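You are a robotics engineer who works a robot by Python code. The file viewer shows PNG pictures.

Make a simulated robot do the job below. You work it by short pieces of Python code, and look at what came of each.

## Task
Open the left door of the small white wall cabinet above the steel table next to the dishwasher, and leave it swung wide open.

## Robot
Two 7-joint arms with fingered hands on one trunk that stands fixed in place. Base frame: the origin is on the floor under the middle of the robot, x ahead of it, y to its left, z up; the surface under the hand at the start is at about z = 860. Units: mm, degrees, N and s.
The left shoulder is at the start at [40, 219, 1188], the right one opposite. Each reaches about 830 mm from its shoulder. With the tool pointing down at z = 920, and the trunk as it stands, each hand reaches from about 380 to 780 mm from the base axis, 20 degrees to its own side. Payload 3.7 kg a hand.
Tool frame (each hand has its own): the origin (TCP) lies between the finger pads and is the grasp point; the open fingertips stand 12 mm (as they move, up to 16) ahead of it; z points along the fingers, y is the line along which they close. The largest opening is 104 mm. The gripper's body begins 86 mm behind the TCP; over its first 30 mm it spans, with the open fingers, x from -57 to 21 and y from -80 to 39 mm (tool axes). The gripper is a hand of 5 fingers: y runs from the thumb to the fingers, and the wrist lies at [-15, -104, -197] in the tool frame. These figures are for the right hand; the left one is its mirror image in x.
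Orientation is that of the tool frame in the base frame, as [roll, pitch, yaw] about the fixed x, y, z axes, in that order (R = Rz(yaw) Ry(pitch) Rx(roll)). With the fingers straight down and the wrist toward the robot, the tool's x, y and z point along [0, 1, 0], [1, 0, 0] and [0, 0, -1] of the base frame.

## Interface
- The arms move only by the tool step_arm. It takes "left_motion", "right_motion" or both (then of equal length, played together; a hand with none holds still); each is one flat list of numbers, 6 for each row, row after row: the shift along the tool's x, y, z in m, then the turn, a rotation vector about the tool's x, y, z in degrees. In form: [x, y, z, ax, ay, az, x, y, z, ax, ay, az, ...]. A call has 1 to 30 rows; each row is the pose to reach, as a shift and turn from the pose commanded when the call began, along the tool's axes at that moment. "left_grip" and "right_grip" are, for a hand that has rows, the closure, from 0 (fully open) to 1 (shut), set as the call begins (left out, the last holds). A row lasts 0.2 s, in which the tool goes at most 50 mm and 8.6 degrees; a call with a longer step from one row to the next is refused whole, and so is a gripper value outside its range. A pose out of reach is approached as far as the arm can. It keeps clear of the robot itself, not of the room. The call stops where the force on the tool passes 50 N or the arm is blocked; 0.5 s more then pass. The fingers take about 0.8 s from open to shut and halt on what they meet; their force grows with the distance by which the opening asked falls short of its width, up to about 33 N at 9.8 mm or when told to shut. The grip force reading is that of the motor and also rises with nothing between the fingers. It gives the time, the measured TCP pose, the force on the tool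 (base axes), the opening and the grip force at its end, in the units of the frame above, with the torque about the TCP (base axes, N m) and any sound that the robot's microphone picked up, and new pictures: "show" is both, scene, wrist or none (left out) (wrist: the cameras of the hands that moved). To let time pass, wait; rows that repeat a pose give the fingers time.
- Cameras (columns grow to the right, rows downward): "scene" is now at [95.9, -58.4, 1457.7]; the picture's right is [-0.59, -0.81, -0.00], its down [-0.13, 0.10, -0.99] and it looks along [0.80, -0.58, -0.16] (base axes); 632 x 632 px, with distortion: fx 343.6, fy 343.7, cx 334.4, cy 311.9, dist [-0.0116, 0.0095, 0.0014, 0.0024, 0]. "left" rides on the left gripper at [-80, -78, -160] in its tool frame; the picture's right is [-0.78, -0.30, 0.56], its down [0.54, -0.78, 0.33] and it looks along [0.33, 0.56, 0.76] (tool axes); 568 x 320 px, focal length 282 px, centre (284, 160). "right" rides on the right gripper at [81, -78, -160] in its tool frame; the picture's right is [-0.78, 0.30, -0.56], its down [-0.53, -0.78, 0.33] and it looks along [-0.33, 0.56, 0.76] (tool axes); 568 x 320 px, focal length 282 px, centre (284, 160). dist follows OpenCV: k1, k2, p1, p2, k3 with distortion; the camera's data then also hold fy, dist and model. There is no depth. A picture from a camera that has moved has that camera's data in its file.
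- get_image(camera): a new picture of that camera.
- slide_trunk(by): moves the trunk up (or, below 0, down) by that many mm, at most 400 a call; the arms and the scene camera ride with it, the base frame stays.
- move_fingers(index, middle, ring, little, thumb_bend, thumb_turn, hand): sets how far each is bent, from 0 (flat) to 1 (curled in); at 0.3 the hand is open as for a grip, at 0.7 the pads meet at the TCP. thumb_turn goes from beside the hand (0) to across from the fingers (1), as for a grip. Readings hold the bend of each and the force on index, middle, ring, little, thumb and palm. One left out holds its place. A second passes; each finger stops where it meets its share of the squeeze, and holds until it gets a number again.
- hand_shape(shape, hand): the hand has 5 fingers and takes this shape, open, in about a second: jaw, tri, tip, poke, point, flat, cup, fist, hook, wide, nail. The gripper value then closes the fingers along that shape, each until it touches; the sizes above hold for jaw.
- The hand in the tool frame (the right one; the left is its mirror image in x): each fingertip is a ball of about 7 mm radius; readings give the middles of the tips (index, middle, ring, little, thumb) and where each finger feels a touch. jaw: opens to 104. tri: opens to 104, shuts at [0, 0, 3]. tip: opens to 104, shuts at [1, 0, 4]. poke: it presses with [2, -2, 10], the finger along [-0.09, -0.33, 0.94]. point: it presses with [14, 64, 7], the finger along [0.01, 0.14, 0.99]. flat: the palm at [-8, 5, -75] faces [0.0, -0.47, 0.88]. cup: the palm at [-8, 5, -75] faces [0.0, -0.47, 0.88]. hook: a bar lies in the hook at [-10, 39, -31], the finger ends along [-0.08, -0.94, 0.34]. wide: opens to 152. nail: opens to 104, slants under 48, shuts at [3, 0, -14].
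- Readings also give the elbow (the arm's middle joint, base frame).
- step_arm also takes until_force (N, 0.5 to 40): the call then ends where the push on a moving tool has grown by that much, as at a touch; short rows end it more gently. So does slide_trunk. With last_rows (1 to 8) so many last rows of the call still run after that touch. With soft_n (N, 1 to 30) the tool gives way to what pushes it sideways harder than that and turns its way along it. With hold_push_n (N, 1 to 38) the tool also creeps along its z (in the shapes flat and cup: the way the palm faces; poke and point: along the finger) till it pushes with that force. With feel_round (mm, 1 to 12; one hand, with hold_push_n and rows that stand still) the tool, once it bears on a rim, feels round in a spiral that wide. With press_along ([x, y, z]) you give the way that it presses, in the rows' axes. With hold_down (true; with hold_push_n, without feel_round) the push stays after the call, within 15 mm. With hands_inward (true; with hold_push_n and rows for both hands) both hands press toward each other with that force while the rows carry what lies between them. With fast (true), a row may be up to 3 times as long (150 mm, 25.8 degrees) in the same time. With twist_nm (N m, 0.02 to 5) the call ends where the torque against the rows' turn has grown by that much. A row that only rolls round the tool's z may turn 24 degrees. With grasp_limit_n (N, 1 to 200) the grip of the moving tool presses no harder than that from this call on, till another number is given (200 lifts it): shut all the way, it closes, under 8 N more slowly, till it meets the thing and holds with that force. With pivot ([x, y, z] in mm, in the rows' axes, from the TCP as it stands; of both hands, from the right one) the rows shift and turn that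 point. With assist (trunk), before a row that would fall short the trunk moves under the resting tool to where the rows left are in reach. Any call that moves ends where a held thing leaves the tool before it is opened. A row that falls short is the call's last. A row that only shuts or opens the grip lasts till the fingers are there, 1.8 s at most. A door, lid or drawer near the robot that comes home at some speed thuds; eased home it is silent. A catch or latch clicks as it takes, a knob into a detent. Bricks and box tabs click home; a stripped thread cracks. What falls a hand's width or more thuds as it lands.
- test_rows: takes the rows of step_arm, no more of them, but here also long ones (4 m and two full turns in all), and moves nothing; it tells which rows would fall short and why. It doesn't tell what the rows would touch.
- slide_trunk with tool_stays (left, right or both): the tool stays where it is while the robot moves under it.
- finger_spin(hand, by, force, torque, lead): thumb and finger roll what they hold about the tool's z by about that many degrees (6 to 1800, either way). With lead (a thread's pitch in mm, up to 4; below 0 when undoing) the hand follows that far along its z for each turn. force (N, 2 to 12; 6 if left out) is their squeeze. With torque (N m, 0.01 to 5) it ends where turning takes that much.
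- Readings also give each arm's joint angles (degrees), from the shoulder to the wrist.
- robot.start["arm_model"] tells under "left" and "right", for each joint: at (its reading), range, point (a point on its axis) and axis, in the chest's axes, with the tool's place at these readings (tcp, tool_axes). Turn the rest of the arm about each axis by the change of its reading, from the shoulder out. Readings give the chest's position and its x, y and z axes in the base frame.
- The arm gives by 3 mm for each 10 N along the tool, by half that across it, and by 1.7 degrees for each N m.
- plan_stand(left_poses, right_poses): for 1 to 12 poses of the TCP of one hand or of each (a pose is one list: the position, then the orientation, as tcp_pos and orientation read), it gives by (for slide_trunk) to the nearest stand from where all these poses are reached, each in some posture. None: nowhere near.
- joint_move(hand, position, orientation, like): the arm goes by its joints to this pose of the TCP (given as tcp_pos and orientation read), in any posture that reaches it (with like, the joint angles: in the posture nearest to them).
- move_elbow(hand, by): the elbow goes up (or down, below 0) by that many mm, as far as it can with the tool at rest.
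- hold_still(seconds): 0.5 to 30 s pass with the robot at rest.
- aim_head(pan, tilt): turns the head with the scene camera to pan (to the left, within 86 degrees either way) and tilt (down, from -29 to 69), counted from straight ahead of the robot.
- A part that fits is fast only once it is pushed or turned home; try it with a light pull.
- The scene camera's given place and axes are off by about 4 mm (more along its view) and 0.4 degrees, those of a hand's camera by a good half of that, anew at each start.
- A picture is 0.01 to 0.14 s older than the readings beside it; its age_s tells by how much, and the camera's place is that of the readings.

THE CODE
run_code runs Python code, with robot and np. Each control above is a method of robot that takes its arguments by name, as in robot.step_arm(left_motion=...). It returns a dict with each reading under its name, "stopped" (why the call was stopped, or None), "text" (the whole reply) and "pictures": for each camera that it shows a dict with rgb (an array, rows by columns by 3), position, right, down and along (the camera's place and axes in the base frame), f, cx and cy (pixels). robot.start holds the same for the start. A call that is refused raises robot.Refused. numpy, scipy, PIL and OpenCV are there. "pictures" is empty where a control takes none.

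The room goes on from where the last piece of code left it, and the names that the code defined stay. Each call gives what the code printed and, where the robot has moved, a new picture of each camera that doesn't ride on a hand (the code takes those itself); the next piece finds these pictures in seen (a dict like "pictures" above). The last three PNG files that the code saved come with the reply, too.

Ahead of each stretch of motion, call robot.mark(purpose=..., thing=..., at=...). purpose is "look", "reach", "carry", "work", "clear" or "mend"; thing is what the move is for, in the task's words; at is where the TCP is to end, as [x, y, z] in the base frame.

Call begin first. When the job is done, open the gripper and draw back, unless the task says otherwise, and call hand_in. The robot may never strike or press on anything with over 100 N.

Request:
begin()

```text
The code runs in /workdir/runs/start0.
time: 0.0
left_tcp_pos: [291.1, -52.5, 1511.3]
left_orientation: [179.9, 0.1, 90.1]
left_ft_force: [0.4, 0.0, 0.4]
left_torque: [-0.03, -0.03, 0.0]
left_grip_width: 103.5
left_gripper_force: 0.2
left_shape: jaw
left_bend: [0.3, 0.3, 0.3, 0.3, 0.3, 0.97]
left_finger forces: [0.0, 0.1, 0.0, 0.0, 0.1, 0.0]
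left_fingertips: [[-6.0, 58.1, 3.2], [9.7, 59.3, 3.9], [28.7, 59.9, -0.1], [43.5, 57.2, -18.4], [-0.2, -59.1, 2.2]]
left_joint angles: [165.9, -9.3, -95.0, 32.9, 122.1, -115.1, 48.0]
left_elbow: [112.5, 148.5, 1488.1]
right_tcp_pos: [270.5, -327.6, 1511.3]
right_orientation: [-179.9, -0.1, 90.0]
right_ft_force: [-0.5, -0.7, 0.2]
right_torque: [-0.02, -0.02, 0.02]
right_grip_width: 103.4
right_gripper_force: 0.1
right_shape: jaw
right_bend: [0.3, 0.3, 0.3, 0.3, 0.3, 0.97]
right_finger forces: [0.0, 0.0, 0.0, 0.0, 0.0, 0.1]
right_fingertips: [[5.9, 57.6, 2.4], [-11.3, 59.2, 4.5], [-28.4, 58.5, -0.1], [-42.4, 57.5, -19.0], [0.1, -59.0, 1.5]]
right_joint angles: [5.9, 144.9, 46.5, 59.6, 130.2, -110.9, 13.7]
right_elbow: [26.4, -390.5, 1455.2]
trunk travel left (down, up): [-425.0, 46.0]
chest position: [-0.2, -2.6, 1186.4]
chest axes: [[1.0, 0.0, -0.0001], [0.0, 1.0, 0.0018], [0.0001, -0.0018, 1.0]]
head pan, tilt: [-36.4, 9.1]
at 0 s; pictures: scene
```

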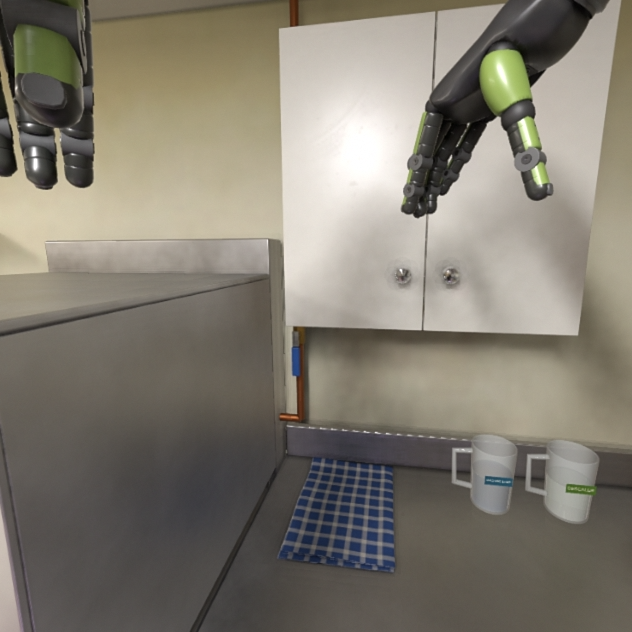

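```python
import json
for k,v in robot.start.items():
    if k=='pictures':
        for c,p in v.items():
            print(c,{a:(b if a!='rgb' else b.shape) for a,b in p.items()})
    elif k!='text':
        print(k,v)
from PIL import Image
ims={}
for c in ['scene','left','right']:
    r=robot.get_image(camera=c)
    print(type(r), r.keys())
    p=r['pictures'][c] if 'pictures' in r else r
    ims[c]=p
    print(c,{a:(b if a!='rgb' else b.shape) for a,b in p.items()})
    im=Image.fromarray(p['rgb']); im=im.resize((im.width*2,im.height*2),Image.LANCZOS); im.save(f'{c}0.png')
```

```text
stopped None
time 0.0
left_tcp_pos [291.1, -52.5, 1511.3]
left_orientation [179.9, 0.1, 90.1]
left_ft_force [0.4, 0.0, 0.4]
left_torque [-0.03, -0.03, 0.0]
left_grip_width 103.5
left_gripper_force 0.2
left_shape jaw
left_bend [0.3, 0.3, 0.3, 0.3, 0.3, 0.97]
left_finger forces [0.0, 0.1, 0.0, 0.0, 0.1, 0.0]
left_fingertips [[-6.0, 58.1, 3.2], [9.7, 59.3, 3.9], [28.7, 59.9, -0.1], [43.5, 57.2, -18.4], [-0.2, -59.1, 2.2]]
left_joint angles [165.9, -9.3, -95.0, 32.9, 122.1, -115.1, 48.0]
left_elbow [112.5, 148.5, 1488.1]
right_tcp_pos [270.5, -327.6, 1511.3]
right_orientation [-179.9, -0.1, 90.0]
right_ft_force [-0.5, -0.7, 0.2]
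right_torque [-0.02, -0.02, 0.02]
right_grip_width 103.4
right_gripper_force 0.1
right_shape jaw
right_bend [0.3, 0.3, 0.3, 0.3, 0.3, 0.97]
right_finger forces [0.0, 0.0, 0.0, 0.0, 0.0, 0.1]
right_fingertips [[5.9, 57.6, 2.4], [-11.3, 59.2, 4.5], [-28.4, 58.5, -0.1], [-42.4, 57.5, -19.0], [0.1, -59.0, 1.5]]
right_joint angles [5.9, 144.9, 46.5, 59.6, 130.2, -110.9, 13.7]
right_elbow [26.4, -390.5, 1455.2]
trunk travel left (down, up) [-425.0, 46.0]
chest position [-0.2, -2.6, 1186.4]
chest axes [[1.0, 0.0, -0.0001], [0.0, 1.0, 0.0018], [0.0001, -0.0018, 1.0]]
head pan, tilt [-36.4, 9.1]
scene {'position': array([  95.9,  -58.4, 1457.7]), 'right': array([-0.5928, -0.8053, -0.0014]), 'down': array([-0.1281,  0.096 , -0.9871]), 'along': array([ 0.7951, -0.585 , -0.16  ]), 'f': 343.6, 'cx': 334.4, 'cy': 311.9, 'fy': 343.7, 'dist': array([-0.0116,  0.0095,  0.0014,  0.0024,  0.    ]), 'model': 'radial', 'age_s': 0.033, 'rgb': (632, 632, 3)}
right {'position': array([ 193.9, -249.9, 1671.4]), 'right': array([ 0.2948, -0.7774,  0.5556]), 'down': array([-0.7773, -0.5333, -0.3338]), 'along': array([ 0.5558, -0.3335, -0.7614]), 'f': 282.4, 'cx': 284.0, 'cy': 160.0, 'age_s': 0.017, 'rgb': (320, 568, 3)}
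left {'position': array([ 210.7, -133.4, 1671.2]), 'right': array([-0.2945, -0.7767, -0.5566]), 'down': array([-0.776 ,  0.5344, -0.3352]), 'along': array([ 0.5578,  0.3332, -0.7601]), 'f': 282.4, 'cx': 284.0, 'cy': 160.0, 'age_s': 0.041, 'rgb': (320, 568, 3)}
arm_model {'left': {'at': [165.93, -9.35, -95.02, 32.93, 122.06, -115.12, 47.99], 'range': [[-66.0, 170.0], [-23.0, 147.0], [-147.0, 147.0], [2.0, 144.0], [-164.0, 164.0], [-115.0, 115.0], [-172.0, 172.0]], 'point': [[40.0, 152.8, 0.3], [40.0, 221.3, 0.2], [62.8, 206.0, 91.3], [117.0, 150.7, 300.4], [140.0, 102.7, 380.0], [185.0, -30.6, 520.9], [218.2, -30.8, 477.1]], 'axis': [[0.0, -1.0, 0.0018], [-0.97, 0.0004, 0.2431], [-0.2399, 0.1607, -0.9574], [0.9697, 0.086, -0.2285], [-0.2261, 0.6694, -0.7076], [-0.5928, -0.671, -0.4453], [-0.6038, 0.0044, 0.7971]], 'slides': [False, False, False, False, False, False, False], 'tcp': [289.9, -46.7, 324.0], 'tool_axes': [[0.0008, 1.0, -0.005], [1.0, -0.0008, 0.0025], [0.0025, -0.005, -1.0]]}, 'right': {'at': [5.94, 144.88, 46.53, 59.63, 130.18, -110.87, 13.69], 'range': [[-66.0, 170.0], [-23.0, 147.0], [-147.0, 147.0], [2.0, 144.0], [-164.0, 164.0], [-115.0, 115.0], [-172.0, 172.0]], 'point': [[40.0, -148.5, 0.9], [40.0, -217.0, 1.0], [31.9, -271.6, 78.5], [25.9, -387.1, 269.1], [65.8, -382.2, 356.1], [167.4, -337.8, 521.5], [200.5, -337.9, 477.5]], 'axis': [[0.0, -1.0, 0.0018], [-0.9946, -0.0002, -0.1035], [-0.0847, -0.5738, 0.8146], [-0.7628, 0.5633, 0.3175], [0.5102, 0.2228, 0.8307], [0.1887, -0.9713, 0.1446], [0.6022, -0.0018, -0.7984]], 'slides': [False, False, False, False, False, False, False], 'tcp': [271.9, -323.2, 324.2], 'tool_axes': [[0.0002, 1.0, -0.0021], [1.0, -0.0002, 0.0005], [0.0005, -0.0021, -1.0]]}}
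<class 'dict'> dict_keys(['stopped', 'text', 'taken', 'pictures'])
scene {'position': array([  95.9,  -58.4, 1457.7]), 'right': array([-0.5928, -0.8053, -0.0014]), 'down': array([-0.1281,  0.096 , -0.9871]), 'along': array([ 0.7951, -0.585 , -0.16  ]), 'f': 343.6, 'cx': 334.4, 'cy': 311.9, 'fy': 343.7, 'dist': array([-0.0116,  0.0095,  0.0014,  0.0024,  0.    ]), 'model': 'radial', 'age_s': 0.033, 'rgb': (632, 632, 3)}
<class 'dict'> dict_keys(['stopped', 'text', 'taken', 'pictures'])
left {'position': array([ 210.7, -133.4, 1671.2]), 'right': array([-0.2945, -0.7767, -0.5566]), 'down': array([-0.776 ,  0.5344, -0.3352]), 'along': array([ 0.5578,  0.3332, -0.7601]), 'f': 282.4, 'cx': 284.0, 'cy': 160.0, 'age_s': 0.041, 'rgb': (320, 568, 3)}
<class 'dict'> dict_keys(['stopped', 'text', 'taken', 'pictures'])
right {'position': array([ 193.9, -249.9, 1671.4]), 'right': array([ 0.2948, -0.7774,  0.5556]), 'down': array([-0.7773, -0.5333, -0.3338]), 'along': array([ 0.5558, -0.3335, -0.7614]), 'f': 282.4, 'cx': 284.0, 'cy': 160.0, 'age_s': 0.017, 'rgb': (320, 568, 3)}
at 0 s; pictures: scene0.png, left0.png, right0.png
```

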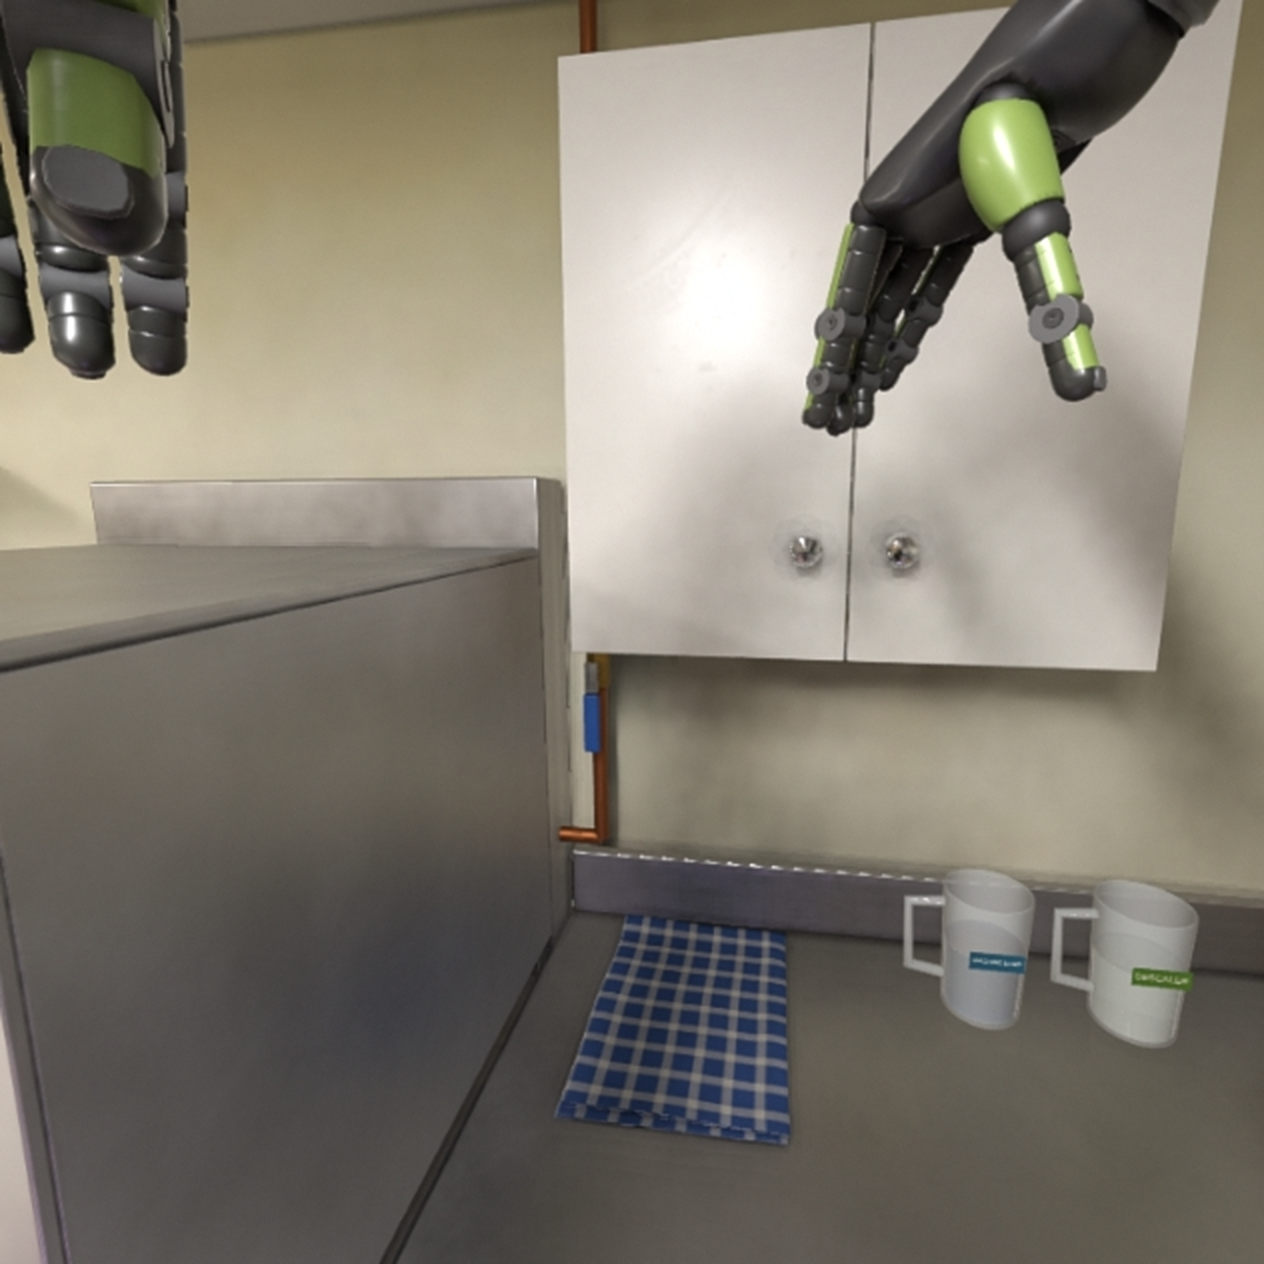

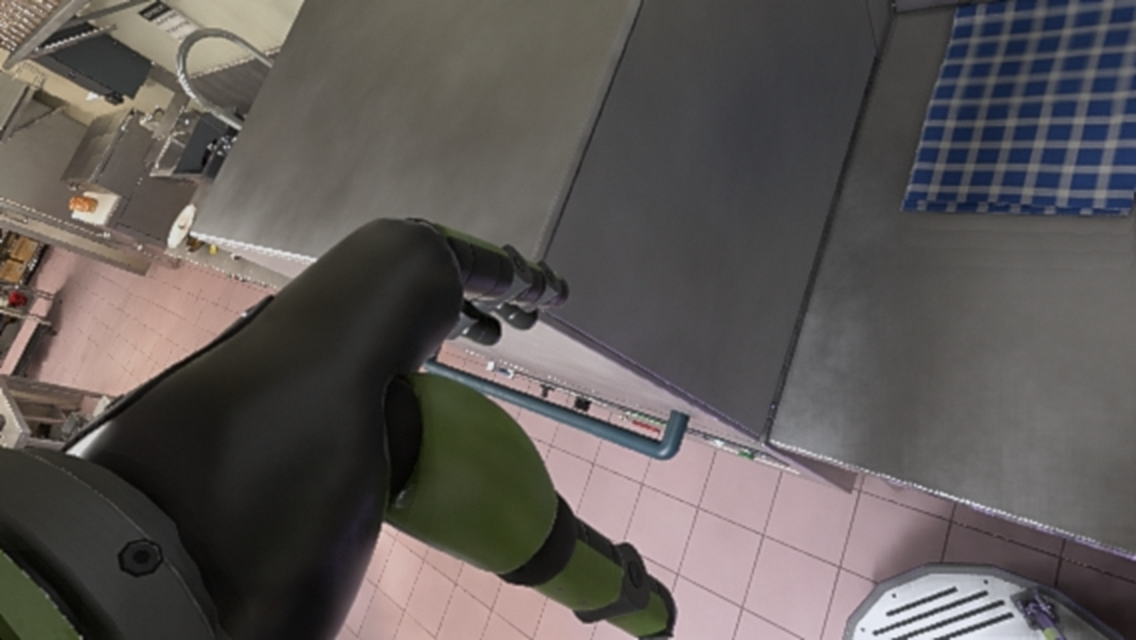

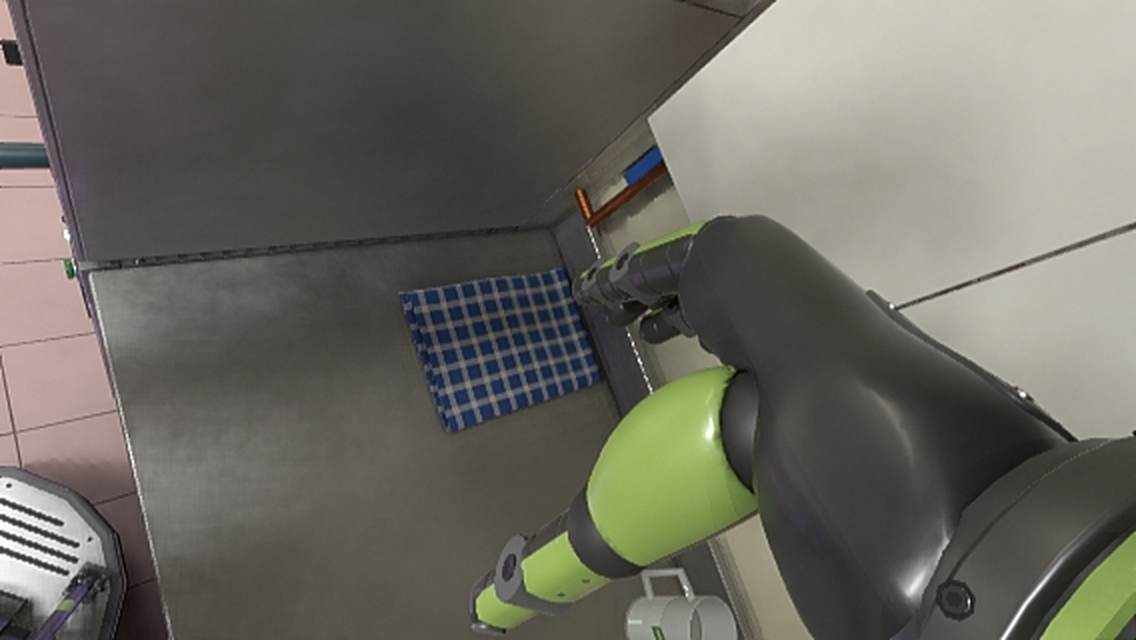

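```python
import cv2
from scipy.spatial.transform import Rotation as Rot
np.set_printoptions(precision=3,suppress=True)
def ray(p,u,v):
    if 'dist' in p:
        K=np.array([[p['f'],0,p['cx']],[0,p['fy'],p['cy']],[0,0,1]])
        x,y=cv2.undistortPoints(np.array([[[u,v]]],float),K,np.array(p['dist'],float))[0,0]
    else:
        x,y=(u-p['cx'])/p['f'],(v-p['cy'])/p['f']
    d=np.array(p['along'])+x*np.array(p['right'])+y*np.array(p['down'])
    return np.array(p['position'],float),d/np.linalg.norm(d)
def proj(p,X):
    d=np.array(X,float)-p['position']
    c=np.array([d@p['right'],d@p['down'],d@p['along']])
    if 'dist' in p:
        K=np.array([[p['f'],0,p['cx']],[0,p['fy'],p['cy']],[0,0,1]])
        return cv2.projectPoints(c[None],np.zeros(3),np.zeros(3),K,np.array(p['dist'],float))[0][0,0]
    return np.array([p['cx']+p['f']*c[0]/c[2],p['cy']+p['f']*c[1]/c[2]])
def tri(*rs):
    A=np.zeros((3,3));b=np.zeros(3)
    for o,d in rs:
        M=np.eye(3)-np.outer(d,d);A+=M;b+=M@o
    X=np.linalg.solve(A,b)
    return X,[float(np.linalg.norm(np.cross(X-o,d))) for o,d in rs]
def onplane(r,P,n):
    o,d=r; return o+d*((np.array(P)-o)@n)/(d@n)
def crop(p,u0,v0,u1,v1,s,name):
    im=Image.fromarray(p['rgb']).crop((u0,v0,u1,v1)).resize(((u1-u0)*s,(v1-v0)*s),Image.BICUBIC); im.save(name)
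S,L,Rr=ims['scene'],ims['left'],ims['right']
print('BL',tri(ray(S,286,325.3),ray(Rr,323.5,59)))
print('towel near-left',tri(ray(S,278,557),ray(Rr,200,146.5),ray(L,451,104.5)))
print('towel near-right',tri(ray(S,394,571),ray(Rr,224,215.5)))
print('towel far-left',tri(ray(S,313,458),ray(Rr,282,134.5)))
print('pipe elbow',tri(ray(S,300,417),ray(Rr,295,110)))
crop(S,380,250,480,345,10,'a.png')
crop(S,230,220,330,345,8,'b.png')
crop(Rr,280,0,420,130,8,'c.png')
```

```text
BL (array([ 757.385, -412.152, 1307.759]), [0.3315190787108465, 0.3315190787111005])
towel near-left (array([ 629.031, -314.034,  881.27 ]), [1.295009475062082, 3.679945336888263, 4.348799705803205])
towel near-right (array([ 482.334, -480.862,  871.568]), [0.39143832504115555, 0.3914383250412208])
towel far-left (array([ 864.928, -548.78 ,  882.954]), [2.1253551209019435, 2.125355120901837])
pipe elbow (array([ 867.411, -507.405, 1020.913]), [0.15314450773673322, 0.15314450773691268])
at 0 s; pictures: a.png, b.png, c.png
```

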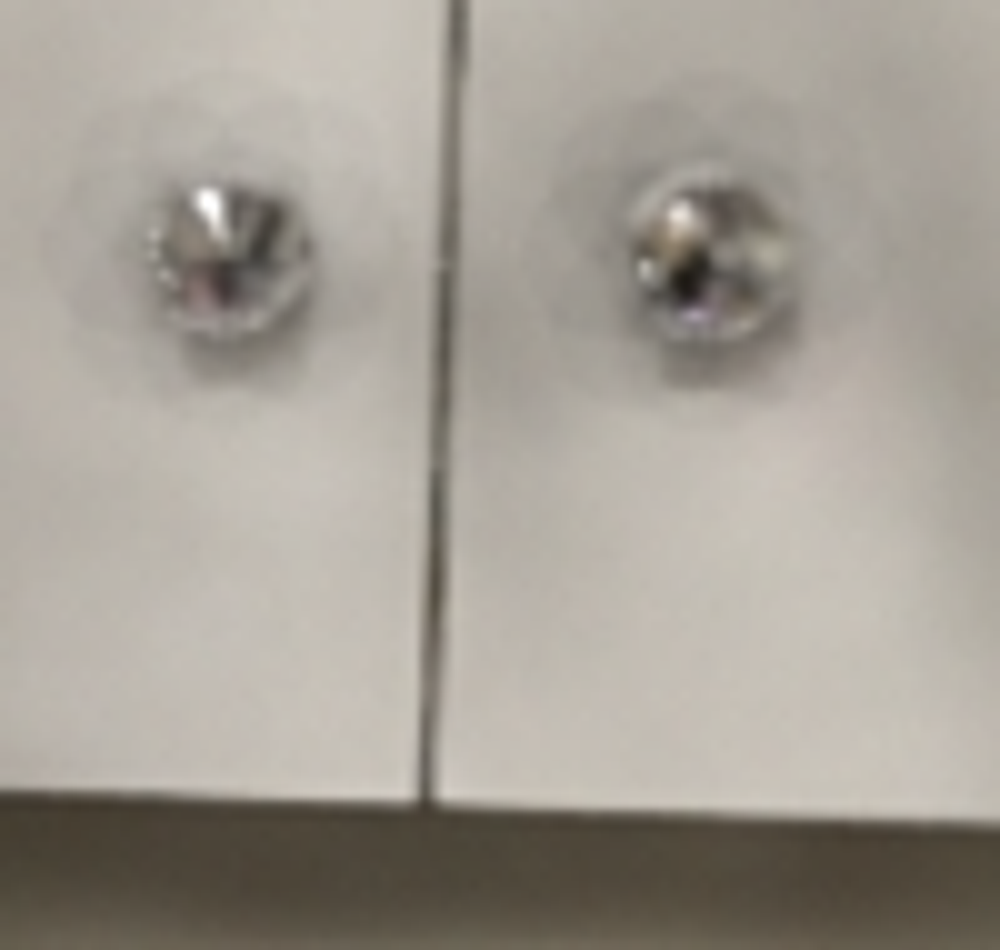

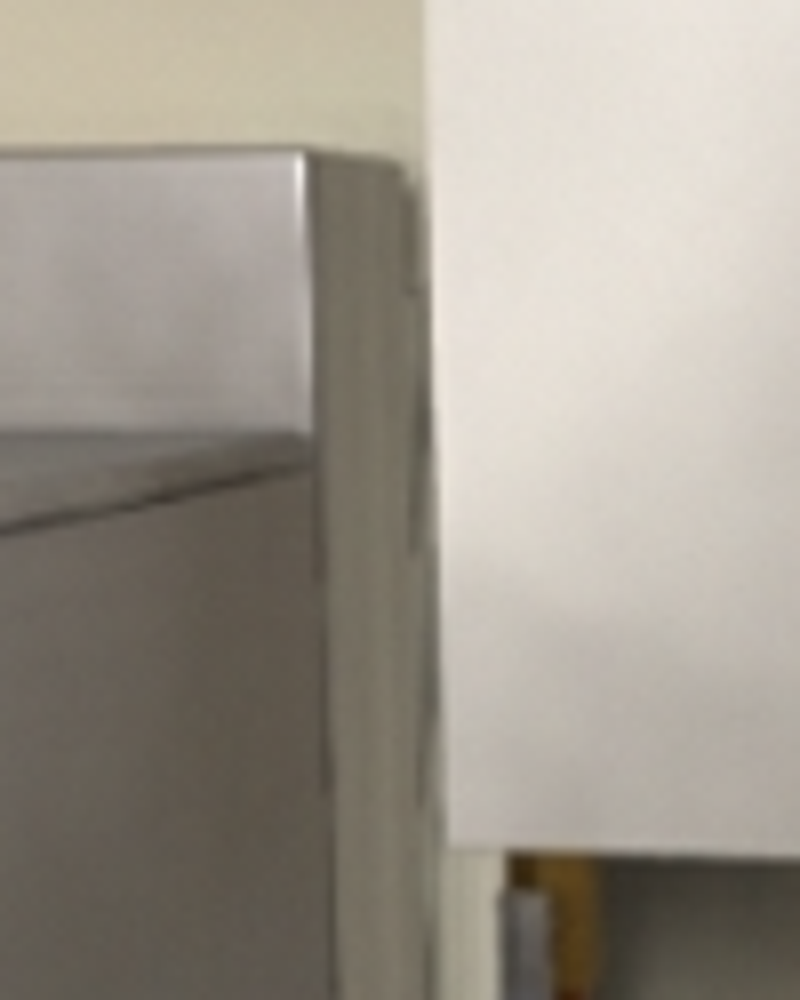

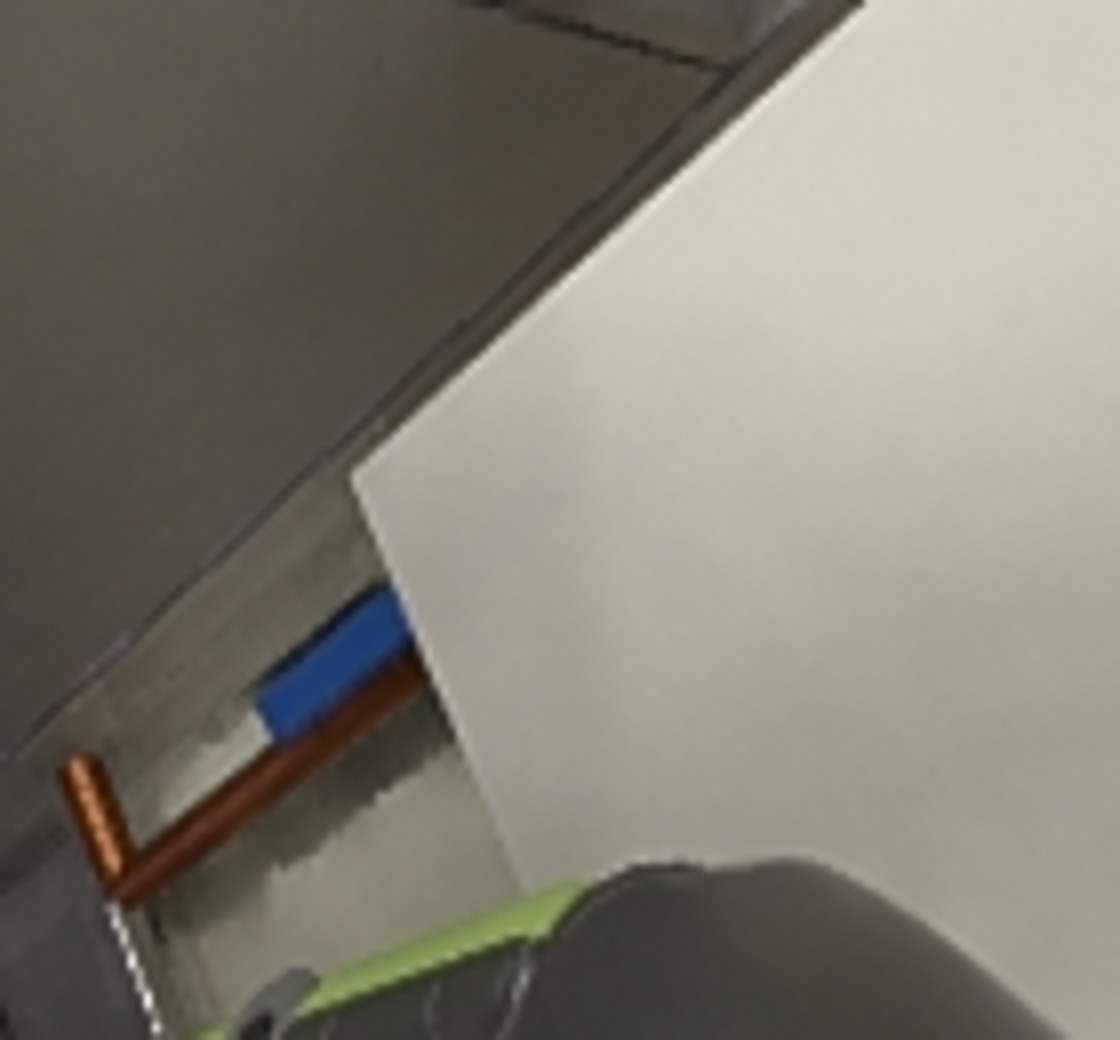

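```python
Z=np.array([0,0,1.])
BL,_=tri(ray(S,285.6,325.5),ray(Rr,323.4,58.5));print(BL,_)
BM=onplane(ray(S,422.3,329.8),BL,Z);BR=onplane(ray(S,578,334.7),BL,Z)
print(BM,BR,np.linalg.norm(BM-BL),np.linalg.norm(BR-BM), np.degrees(np.arctan2(*(BR-BL)[[1,0]])))
# gap line: vertical; horizontal bearings from two cameras
def tri2(*rs):
    A=np.zeros((2,2));b=np.zeros(2)
    for o,d in rs:
        d=d[:2]/np.linalg.norm(d[:2]);M=np.eye(2)-np.outer(d,d);A+=M;b+=M@o[:2]
    return np.linalg.solve(A,b)
print('gap',tri2(ray(S,422.3,329.8),ray(Rr,567,113.3)),tri2(ray(S,436,12),ray(Rr,450,151.5)))
print('left edge',tri2(ray(S,279,28.5),ray(Rr,387.5,0)))
# top edge direction
TL=onplane(ray(S,279,28.5),BL,np.array([.8,-.6,0]));print('TL',TL)
TM=onplane(ray(S,436,11.5),TL,Z);print('TM',TM,np.degrees(np.arctan2(*(TM-TL)[[1,0]])))
# table edge / dishwasher side bottom
for nm,p,pts in [('dw bottom',Rr,[(45,134),(262,114)]),('dw bottom S',S,[(193,630),(275,471)]),('table front R',Rr,[(45,137),(86,319)]),('table front L',L,[(385,221),(567,278)]),('splash',S,[(286,455),(631,489)])]:
    P=[onplane(ray(p,*q),[0,0,865],Z) for q in pts];print(nm,P,np.degrees(np.arctan2(*(P[1]-P[0])[[1,0]])))
print('dw top back corner',tri(ray(S,268,277.7),ray(Rr,371,8.5)))
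print('dw top front corner (L ray)',ray(L,266,150))
```

```text
[ 759.245 -411.887 1307.15 ] [0.5837842167379399, 0.5837842167378845]
[ 549.02  -617.353 1307.15 ] [ 340.765 -824.319 1307.15 ] 293.95769753473735 293.60622079941163 -135.41702204900824
gap [ 569.384 -642.474] [ 531.217 -597.049]
left edge [ 757.782 -411.401]
TL [ 759.087 -412.097 1896.274]
TM [ 550.551 -620.907 1896.274] -134.96250200352893
dw bottom [array([447.642,   0.926, 865.   ]), array([ 902.645, -449.878,  865.   ])] -44.734429316579835
dw bottom S [array([ 605.478, -148.104,  865.   ]), array([ 901.389, -443.084,  865.   ])] -44.90977228145609
table front R [array([441.367,  -3.606, 865.   ]), array([ 140.574, -303.325,  865.   ])] -135.10235677686438
table front L [array([433.319,   0.122, 865.   ]), array([ 176.651, -256.078,  865.   ])] -135.0523400740064
splash [array([ 952.76 , -505.739,  865.   ]), array([  292.326, -1148.905,   865.   ])] -135.75893944687218
dw top back corner (array([ 886.649, -435.569, 1404.486]), [1.3528315446790642, 1.3528315446790506])
dw top front corner (L ray) (array([ 210.7, -133.4, 1671.2]), array([ 0.602,  0.363, -0.711]))
at 0 s; pictures: none, as the robot has not moved
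```

```python
from scipy.spatial.transform import Slerp
A=np.array([1,-1,0])/2**.5;B=np.array([1,1,0])/2**.5
M=np.stack([A,B,Z],1)   # room->base
def room(X): return M.T@np.array(X,float)
def base(X): return M@np.array(X,float)
K0=onplane(ray(S,402.4,275.4),base([808,0,0]),A);K1=onplane(ray(S,450.6,275.2),base([808,0,0]),A)
print('knobs',room(K0),room(K1),'BL',room(BL),'BM',room(BM))
def Rz(d): return Rot.from_euler('z',d,degrees=True).as_matrix()
def ori(head,roll,pitch=0):
    # room frame: tool z along heading, y = up rolled to the left
    z=np.array([1,0,0.]);y=np.array([0,np.sin(np.radians(roll)),np.cos(np.radians(roll))]);x=np.cross(y,z)
    return M@Rz(head)@Rot.from_euler('y',pitch,degrees=True).as_matrix()@np.stack([x,y,z],1)
def eul(R): return Rot.from_matrix(R).as_euler('xyz',degrees=True)
def Rof(e): return Rot.from_euler('xyz',e,degrees=True).as_matrix()
def rows(P0,R0,poses):
    out=[]
    for P,R in poses:
        out+=list(R0.T@(P-P0)/1000)+list(Rot.from_matrix(R0.T@R).as_rotvec(degrees=True))
    return [float(v) for v in out]
def steps(P0,R0,poses):
    o=[];p,r=P0,R0
    for P,R in poses:
        o.append((round(float(np.linalg.norm(P-p)),1),round(float(np.degrees(Rot.from_matrix(r.T@R).magnitude())),1)));p,r=P,R
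    return o
Pc=np.array(robot.start['right_tcp_pos']);Rc=Rof(robot.start['right_orientation'])
print('start',room(Pc))
ROLL=55
Kr=room(K0)
Ppre=base(Kr+[-110,0,0]);Rg=ori(0,ROLL)
def ease(n):
    t=np.arange(1,n+1)/n
    return 0.5*t+0.5*(3*t*t-2*t**3)
sl=Slerp([0,1],Rot.from_matrix([Rc,Rg]))
path1=[(Pc+(Ppre-Pc)*s,sl(s).as_matrix()) for s in ease(15)]
print(steps(Pc,Rc,path1))
H=np.array([832,245,Kr[2]])
def arc(th,K=Kr,H=H): return H+Rz(-th)@(K-H)
pull=[(base(arc(t)),ori(-t,ROLL)) for t in [0,10,20,30,40,50,55,60]]
r=robot.test_rows(right_motion=rows(Pc,Rc,path1+pull));print(r['text'])
for P,R in pull:
    print(room(P),'wrist',room(P+R@[-15,-104,-197]),'cam',room(P+R@[81,-78,-160]))
for P,R in path1[::2]:
    print(room(P),'wrist',room(P+R@[-15,-104,-197]),'cam',room(P+R@[81,-78,-160]))
```

```text
knobs [ 808.      -3.927 1419.838] [ 808.     -96.063 1420.934] BL [ 828.115  245.619 1307.15 ] BM [ 824.75   -48.319 1307.15 ]
start [ 422.921  -40.376 1511.3  ]
[(11.6, 3.6), (15.0, 4.6), (17.8, 5.5), (20.2, 6.3), (22.0, 6.8), (23.3, 7.2), (24.1, 7.5), (24.3, 7.5), (24.1, 7.5), (23.3, 7.2), (22.0, 6.8), (20.2, 6.3), (17.8, 5.5), (15.0, 4.6), (11.6, 3.6)]
right hand would fall short: row 22, 23 (row 22: joint 2, 6 at its end (1 is at the shoulder); short by 14.0 mm and 3.0 degrees; another posture of the arm reaches the last pose; with assist the robot looks for a place from which the rows are in reach)
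right fingertips at the last pose, as now bent (base frame): [[577.0, -343.0, 1449.0], [568.0, -342.0, 1463.0], [560.0, -335.0, 1477.0], [555.0, -314.0, 1488.0], [482.0, -317.0, 1386.0]]
[ 808.      -3.927 1419.838] wrist [ 611.     -97.723 1372.473] cam [ 648.     -21.361 1308.748]
[ 765.139    4.022 1419.838] wrist [ 554.844  -54.14  1372.473] cam [ 604.542   14.636 1308.748]
[ 724.309   19.293 1419.838] wrist [ 507.11    -1.468 1372.473] cam [ 567.996   57.634 1308.748]
[ 686.752   41.423 1419.838] wrist [ 469.247   58.693 1372.473] cam [ 539.471  106.324 1308.748]
[ 653.608   69.738 1419.838] wrist [ 442.406  124.515 1372.473] cam [ 519.834  159.228 1308.748]
[ 625.884  103.378 1419.838] wrist [ 427.403  193.998 1372.473] cam [ 509.682  214.738 1308.748]
[ 614.325  121.881 1419.838] wrist [ 424.498  229.455 1372.473] cam [ 508.271  242.945 1308.748]
[ 604.423  141.321 1419.838] wrist [ 424.693  265.03  1372.473] cam [ 509.324  271.168 1308.748]
[ 433.842  -38.929 1507.669] wrist [ 359.686 -122.385 1701.023] cam [ 312.036  -36.593 1660.648]
[ 464.733  -34.836 1497.398] wrist [ 358.991 -116.814 1676.138] cam [ 317.964  -32.4   1626.619]
[ 504.426  -29.576 1484.2  ] wrist [ 362.68  -110.732 1636.423] cam [ 332.362  -28.108 1577.135]
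[ 549.009  -23.669 1469.377] wrist [ 375.091 -105.389 1583.062] cam [ 359.095  -24.692 1516.032]
[ 594.57   -17.632 1454.228] wrist [ 398.898 -101.513 1521.505] cam [ 399.103  -22.57  1450.591]
[ 637.197  -11.984 1440.054] wrist [ 432.666  -99.21  1460.262] cam [ 448.49   -21.604 1389.637]
[ 672.978   -7.243 1428.158] wrist [ 470.013  -98.117 1408.23 ] cam [ 498.594  -21.348 1340.772]
[ 698.      -3.927 1419.838] wrist [ 501.     -97.723 1372.473] cam [ 538.     -21.361 1308.748]
at 0 s; pictures: scene
```

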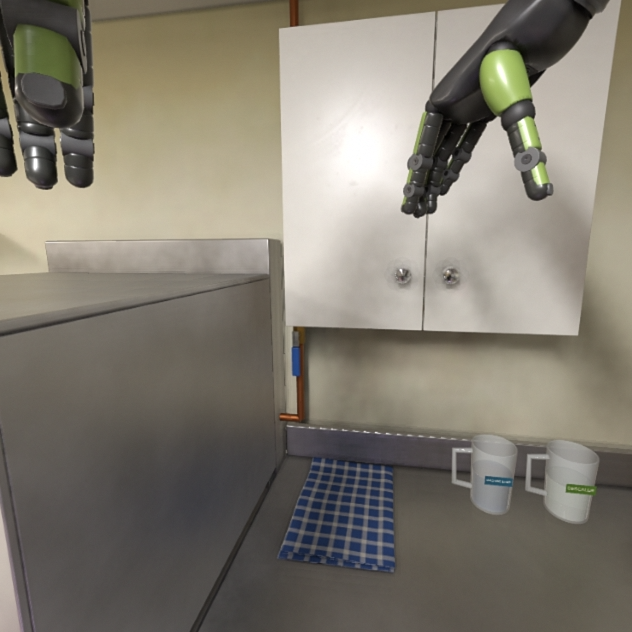

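```python
from scipy.optimize import least_squares
am=robot.start['arm_model']['right']
CH=np.array(robot.start['chest position']);CA=np.array(robot.start['chest axes']).T
def fk(q,ch=CH):
    R=np.eye(3);t=np.zeros(3);pts=[]
    for i in range(7):
        ax=np.array(am['axis'][i]);ax=ax/np.linalg.norm(ax);p=np.array(am['point'][i])
        pts.append(R@p+t)
        Ri=Rot.from_rotvec(ax*np.radians(q[i]-am['at'][i])).as_matrix()
        t=R@(p-Ri@p)+t;R=R@Ri
    return ch+CA@(R@np.array(am['tcp'])+t),CA@R@np.array(am['tool_axes']).T,[ch+CA@p for p in pts]
q0=np.array(robot.start['right_joint angles'])
print(fk(q0)[0],fk(q0)[2][3])
rg=np.array(am['range'])
def ik(P,R,qi,ez=None,w=0.02):
    def f(q):
        p,r,pts=fk(q)
        e=[*(p-P),*(5*Rot.from_matrix(R.T@r).as_rotvec(degrees=True)),*(w*(q-qi))]
        if ez is not None: e.append(0.3*(pts[3][2]-ez))
        return e
    s=least_squares(f,np.clip(qi,rg[:,0]+.1,rg[:,1]-.1),bounds=(rg[:,0],rg[:,1]))
    p,r,pts=fk(s.x)
    return s.x,np.linalg.norm(p-P),room(pts[3])
for ez in [1420,1350,1280,1200,1130]:
    print('elbow z',ez)
    q=q0.copy()
    for i,(P,R) in enumerate(path1):
        q,e,el=ik(P,R,q,1455+(ez-1455)*(i+1)/len(path1))
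    print(' pre',q.round(0),round(e,1),el.round(0))
    for t,(P,R) in zip([0,10,20,30,40,50,55,60],pull):
        q,e,el=ik(P,R,q,ez)
        if t in(0,30,50,60):print(' ',t,q.round(0),round(e,1),el.round(0))
```

```text
[ 271.883 -326.412 1509.831] [  25.916 -390.097 1454.866]
elbow z 1420
 pre [ 15. 139. -16. 114. -16. -37.  90.] 0.0 [ 301. -308. 1420.]
  0 [ -5. 139. -13.  88. -36. -33. 116.] 0.0 [ 363. -248. 1420.]
  30 [-14. 139.  23. 109.  22. -79.  47.] 0.0 [ 380. -217. 1420.]
  50 [ -42.  147.   57.   96.   19. -112.   26.] 3.6 [ 430. -105. 1386.]
  60 [ -59.  147.   79.   88.   -3. -115.    8.] 33.9 [ 463.  -69. 1327.]
elbow z 1350
 pre [ 21. 122.  -7. 114.  -0. -34.  57.] 0.0 [ 346. -346. 1350.]
  0 [ -4. 121.   6.  88. -22. -23.  79.] 0.0 [ 397. -298. 1350.]
  30 [-28. 125.  48. 109.  13. -85.  29.] 0.0 [ 435. -232. 1350.]
  50 [ -51.  144.   70.   95.    7. -114.   17.] 0.0 [ 455.  -97. 1350.]
  60 [ -66.  147.   88.   87.  -12. -115.    1.] 30.7 [ 473.  -58. 1299.]
elbow z 1280
 pre [ 22. 107.   4. 113.  14. -36.  28.] 0.0 [ 387. -353. 1280.]
  0 [-16. 107.  35.  88.   4. -20.  34.] 0.0 [ 428. -308. 1280.]
  30 [-55. 118.  83. 109.   3. -87.  12.] 0.0 [ 473. -220. 1280.]
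  50 [ -66.  142.   91.   95.  -10. -114.    3.] 0.3 [ 480.  -84. 1294.]
  60 [ -66.  147.   88.   87.  -12. -115.    1.] 30.7 [ 473.  -58. 1299.]
elbow z 1200
 pre [-66.  93. 104. 114.  25. -42.   1.] 0.2 [ 428. -329. 1206.]
  0 [-66. 101.  97.  88.  24. -24.  -1.] 0.8 [ 451. -294. 1221.]
  30 [-66. 118.  96. 109.   0. -87.   7.] 1.8 [ 481. -214. 1256.]
  50 [ -66.  142.   91.   95.  -10. -114.    3.] 2.0 [ 480.  -87. 1294.]
  60 [ -66.  147.   88.   87.  -12. -115.    1.] 30.7 [ 473.  -58. 1299.]
elbow z 1130
 pre [-66.  92. 103. 114.  24. -41.   2.] 3.0 [ 426. -332. 1204.]
  0 [-66. 100.  97.  89.  24. -23.  -1.] 3.4 [ 450. -297. 1220.]
  30 [-66. 117.  96. 110.   0. -86.   7.] 4.2 [ 481. -217. 1255.]
  50 [ -66.  141.   91.   96.  -10. -114.    3.] 3.6 [ 481.  -89. 1293.]
  60 [ -66.  147.   88.   87.  -12. -115.    1.] 30.6 [ 473.  -58. 1299.]
at 0 s; pictures: none, as the robot has not moved
```

```python
def show(r,keys=('time','stopped','right_tcp_pos','right_orientation','right_ft_force','right_torque','right_grip_width','right_gripper_force','right_finger forces','right_joint angles','right_elbow','chest position')):
    for k in keys: print(k,r.get(k))
    print('room tcp',room(r['right_tcp_pos']))
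    for k in r:
        if 'sound' in k or 'heard' in k: print(k,r[k])
robot.mark(purpose='reach',thing='knob of the left door of the white wall cabinet',at=[float(v) for v in Ppre])
r=robot.step_arm(right_motion=rows(Pc,Rc,path1),right_grip=0.3,show='both')
print(r['text'])
Pcmd,Rcmd=path1[-1]
R1=robot.get_image(camera='right')['pictures']['right'];S1=robot.get_image(camera='scene')['pictures']['scene']
crop(R1,0,0,568,320,2,'a.png')
```

```text
time: 4.2
left_tcp_pos: [291.3, -52.6, 1511.0]
left_orientation: [179.9, 0.0, 90.1]
left_ft_force: [-0.4, -0.4, 0.1]
left_torque: [0.01, -0.02, 0.01]
left_grip_width: 103.5
left_gripper_force: 0.2
left_shape: jaw
left_bend: [0.3, 0.3, 0.3, 0.3, 0.3, 0.97]
left_finger forces: [0.0, 0.0, 0.1, 0.0, 0.0, 0.1]
left_fingertips: [[-6.0, 58.1, 3.2], [9.7, 59.3, 3.9], [28.7, 59.9, -0.1], [43.5, 57.2, -18.4], [-0.2, -59.1, 2.2]]
left_joint angles: [165.9, -9.2, -95.0, 32.9, 122.0, -115.2, 47.9]
left_elbow: [116.4, 148.3, 1486.9]
right_tcp_pos: [491.2, -495.8, 1420.3]
right_orientation: [89.9, 55.0, 45.0]
right_ft_force: [0.7, -0.3, -0.5]
right_torque: [0.03, -0.01, -0.01]
right_grip_width: 72.9
right_gripper_force: 0.1
right_shape: jaw
right_bend: [0.42, 0.42, 0.42, 0.42, 0.42, 0.99]
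right_finger forces: [0.1, 0.1, 0.0, 0.0, 0.0, 0.1]
right_fingertips: [[6.0, 42.6, 4.6], [-10.5, 44.2, 4.2], [-26.8, 43.8, 0.0], [-43.0, 44.5, -13.2], [0.0, -43.1, 3.2]]
right_joint angles: [7.4, 96.7, 25.6, 113.7, 21.0, -39.9, 11.4]
right_elbow: [52.7, -535.0, 1235.9]
right joints allow a turn about the tool's z of: [130.0, -210.0]
trunk travel left (down, up): [-425.0, 46.0]
chest position: [-0.3, -2.3, 1188.7]
chest axes: [[1.0, 0.0, -0.0004], [0.0, 1.0, 0.0025], [0.0004, -0.0025, 1.0]]
head pan, tilt: [-36.4, 9.1]
at 4 s; pictures: scene, a.png
```

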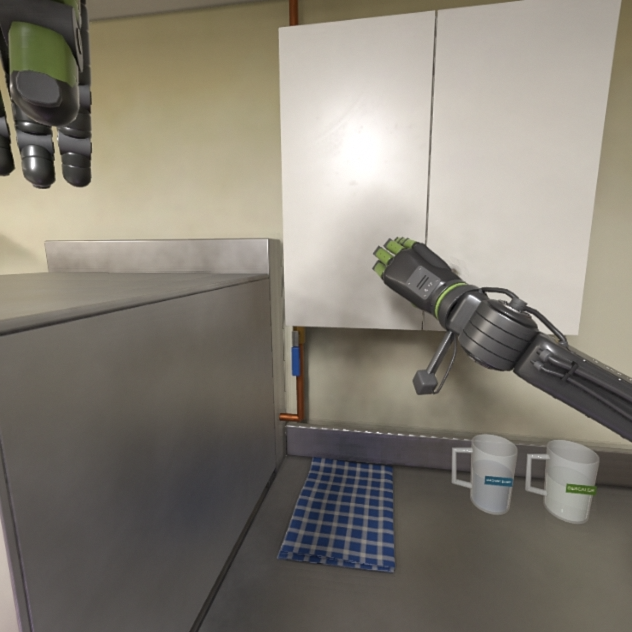

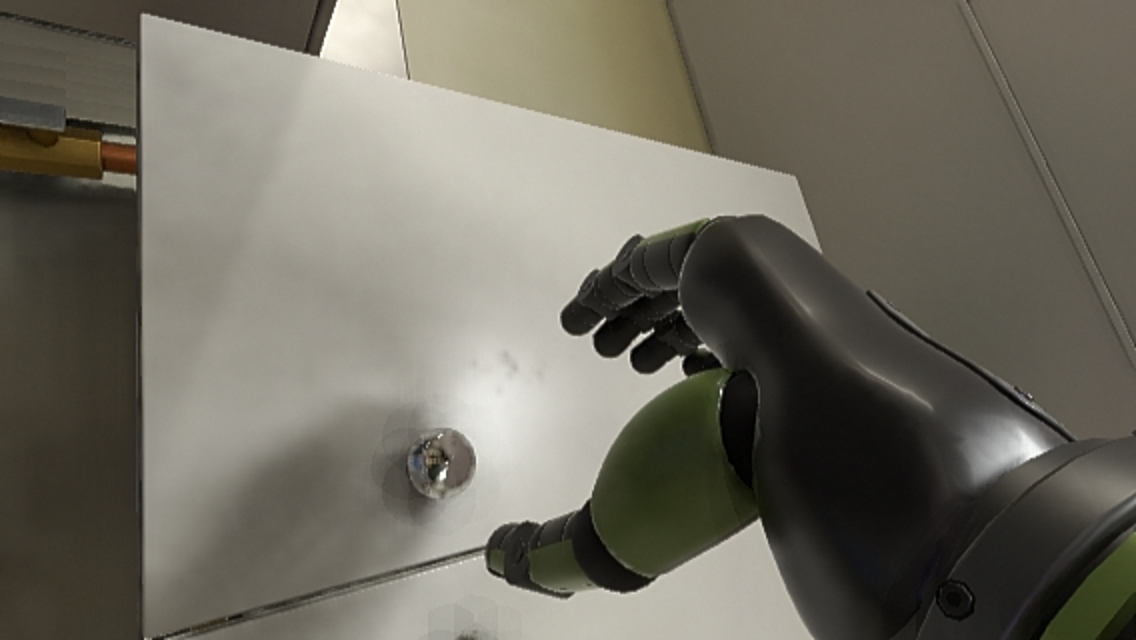

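```python
crop(R1,180,195,260,275,12,'a.png');crop(R1,50,0,110,50,14,'b.png');crop(R1,50,280,110,320,14,'c.png')
print({k:v for k,v in R1.items() if k!='rgb'});print({k:v for k,v in S1.items() if k!='rgb'})
for nm,rs in [('knob',[ray(S,402.4,275.4),ray(R1,220.3,231.5)]),('BL',[ray(S,285.6,325.5),ray(Rr,323.4,58.5),ray(R1,70,6)]),('TL',[ray(S,279,28.5),ray(R1,397.5,87.5)]),('BM',[ray(S,422.3,329.8),ray(R1,71.5,319.5)])]:
    X,e=tri(*rs);print(nm,room(X),e)
```

```text
{'position': array([ 366.2, -397.2, 1312.1]), 'right': array([-0.539,  0.25 ,  0.804]), 'down': array([-0.432, -0.902, -0.009]), 'along': array([ 0.723, -0.352,  0.594]), 'f': 282.4, 'cx': 284.0, 'cy': 160.0, 'age_s': 0.03}
{'position': array([  96.4,  -59.3, 1457.7]), 'right': array([-0.593, -0.805, -0.002]), 'down': array([-0.128,  0.097, -0.987]), 'along': array([ 0.795, -0.585, -0.161]), 'f': 343.6, 'cx': 334.4, 'cy': 311.9, 'fy': 343.7, 'dist': array([-0.012,  0.009,  0.001,  0.002,  0.   ]), 'model': 'radial', 'age_s': 0.046}
knob [ 796.192   -3.479 1420.493] [0.06778447781698635, 0.0677844778170674]
BL [ 826.305  244.734 1308.353] [1.0711786937538004, 0.5197415668701162, 0.782644587173129]
TL [ 825.193  244.884 1894.291] [0.4606757341596847, 0.4606757341597031]
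BM [ 816.107  -46.453 1308.893] [0.9619123912214592, 0.9619123912214901]
at 4 s; pictures: a.png, b.png, c.png
```

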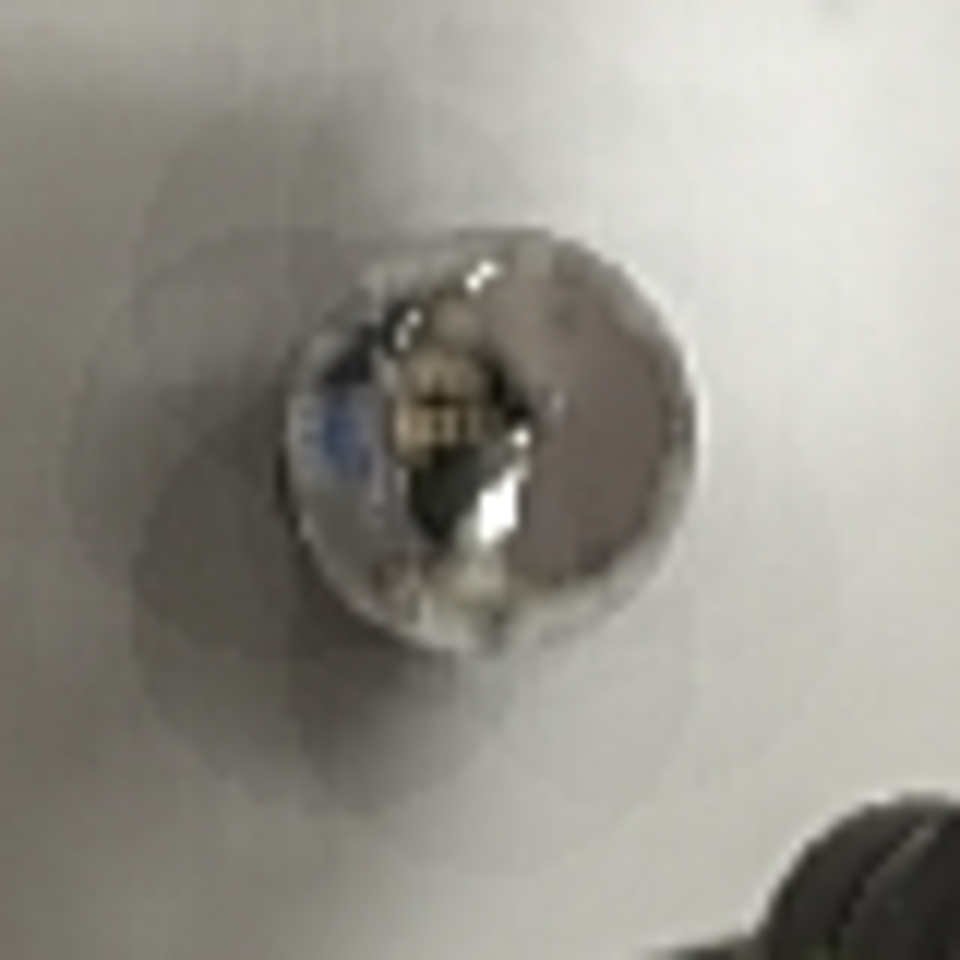

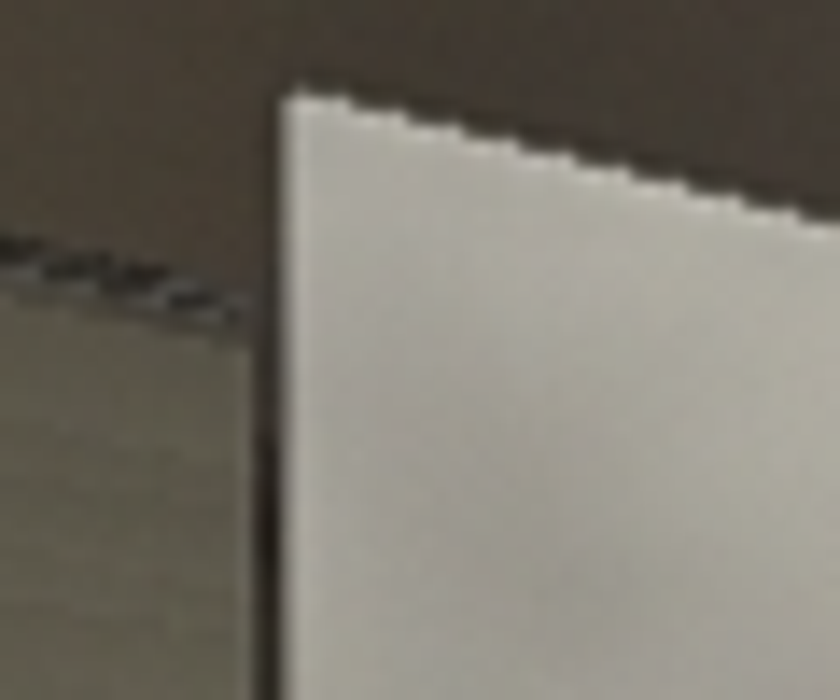

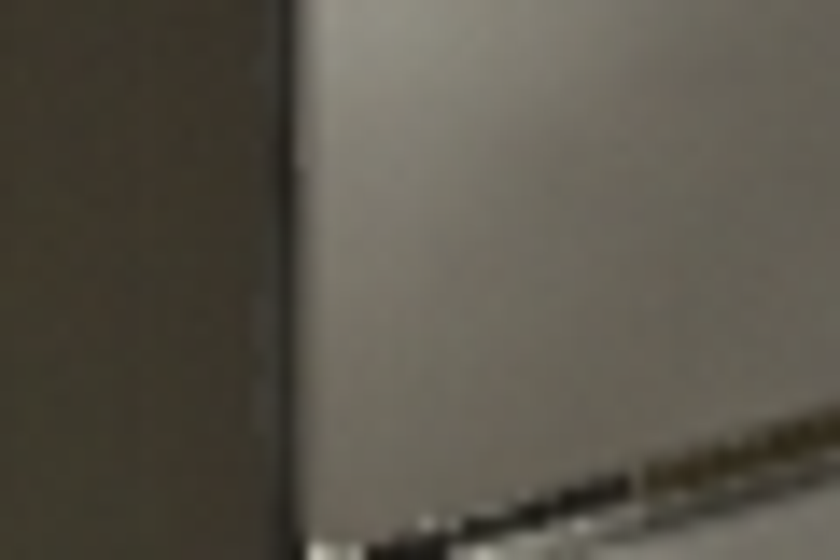

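```python
Kr=room(tri(ray(S,402.4,275.4),ray(R1,220.7,231.3))[0]);print(Kr)
H=np.array([830,242,Kr[2]])
for psi in (0,10):
    pull=[(base(arc(t,Kr,H)),ori(-t+psi*t/50,ROLL)) for t in [0,10,20,30,35,40,45,50,55,60,65]]
    r=robot.test_rows(right_motion=rows(Pcmd,Rcmd,pull));print(psi,r['text'])
print(r.keys())
# door plane from the hand camera: gap line and edges
for u,v in [(90,315.7),(240,275.3)]:
    print(room(onplane(ray(R1,u,v),base([824,0,0]),A)))
print(room(onplane(ray(R1,70,6),base([824,0,0]),A)),room(onplane(ray(R1,71,318.5),base([824,0,0]),A)),room(onplane(ray(R1,397.5,87.5),base([824,0,0]),A)))
print('dw top back corner',room(tri(ray(S,268,277.7),ray(Rr,371,8.5))[0]))
```

```text
[ 795.311   -3.432 1420.539]
0 right hand would fall short: row 9, 10, 11 (row 9: joint 2, 6 at its end (1 is at the shoulder); short by 20.0 mm and 5.0 degrees; another posture of the arm reaches the last pose; with assist the robot looks for a place from which the rows are in reach)
right fingertips at the last pose, as now bent (base frame): [[576.0, -316.0, 1441.0], [567.0, -313.0, 1455.0], [560.0, -306.0, 1468.0], [557.0, -291.0, 1482.0], [506.0, -290.0, 1395.0]]
10 right hand would fall short: row 10, 11 (row 10: joint 2, 6 at its end (1 is at the shoulder); short by 14.0 mm and 2.0 degrees; another posture of the arm reaches the last pose; with assist the robot looks for a place from which the rows are in reach)
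right fingertips at the last pose, as now bent (base frame): [[579.0, -308.0, 1441.0], [570.0, -307.0, 1455.0], [561.0, -301.0, 1468.0], [554.0, -288.0, 1482.0], [505.0, -298.0, 1395.0]]
dict_keys(['stopped', 'text', 'right hand would fall short', 'right fingertips at the last pose, as now bent (base frame)', 'pictures'])
[ 824.     -47.063 1319.914]
[ 824.     -48.22  1446.538]
[ 824.     242.251 1309.121] [ 824.     -45.399 1308.417] [ 824.     244.201 1891.702]
dw top back corner [ 934.95   318.962 1404.486]
at 4 s; pictures: scene
```

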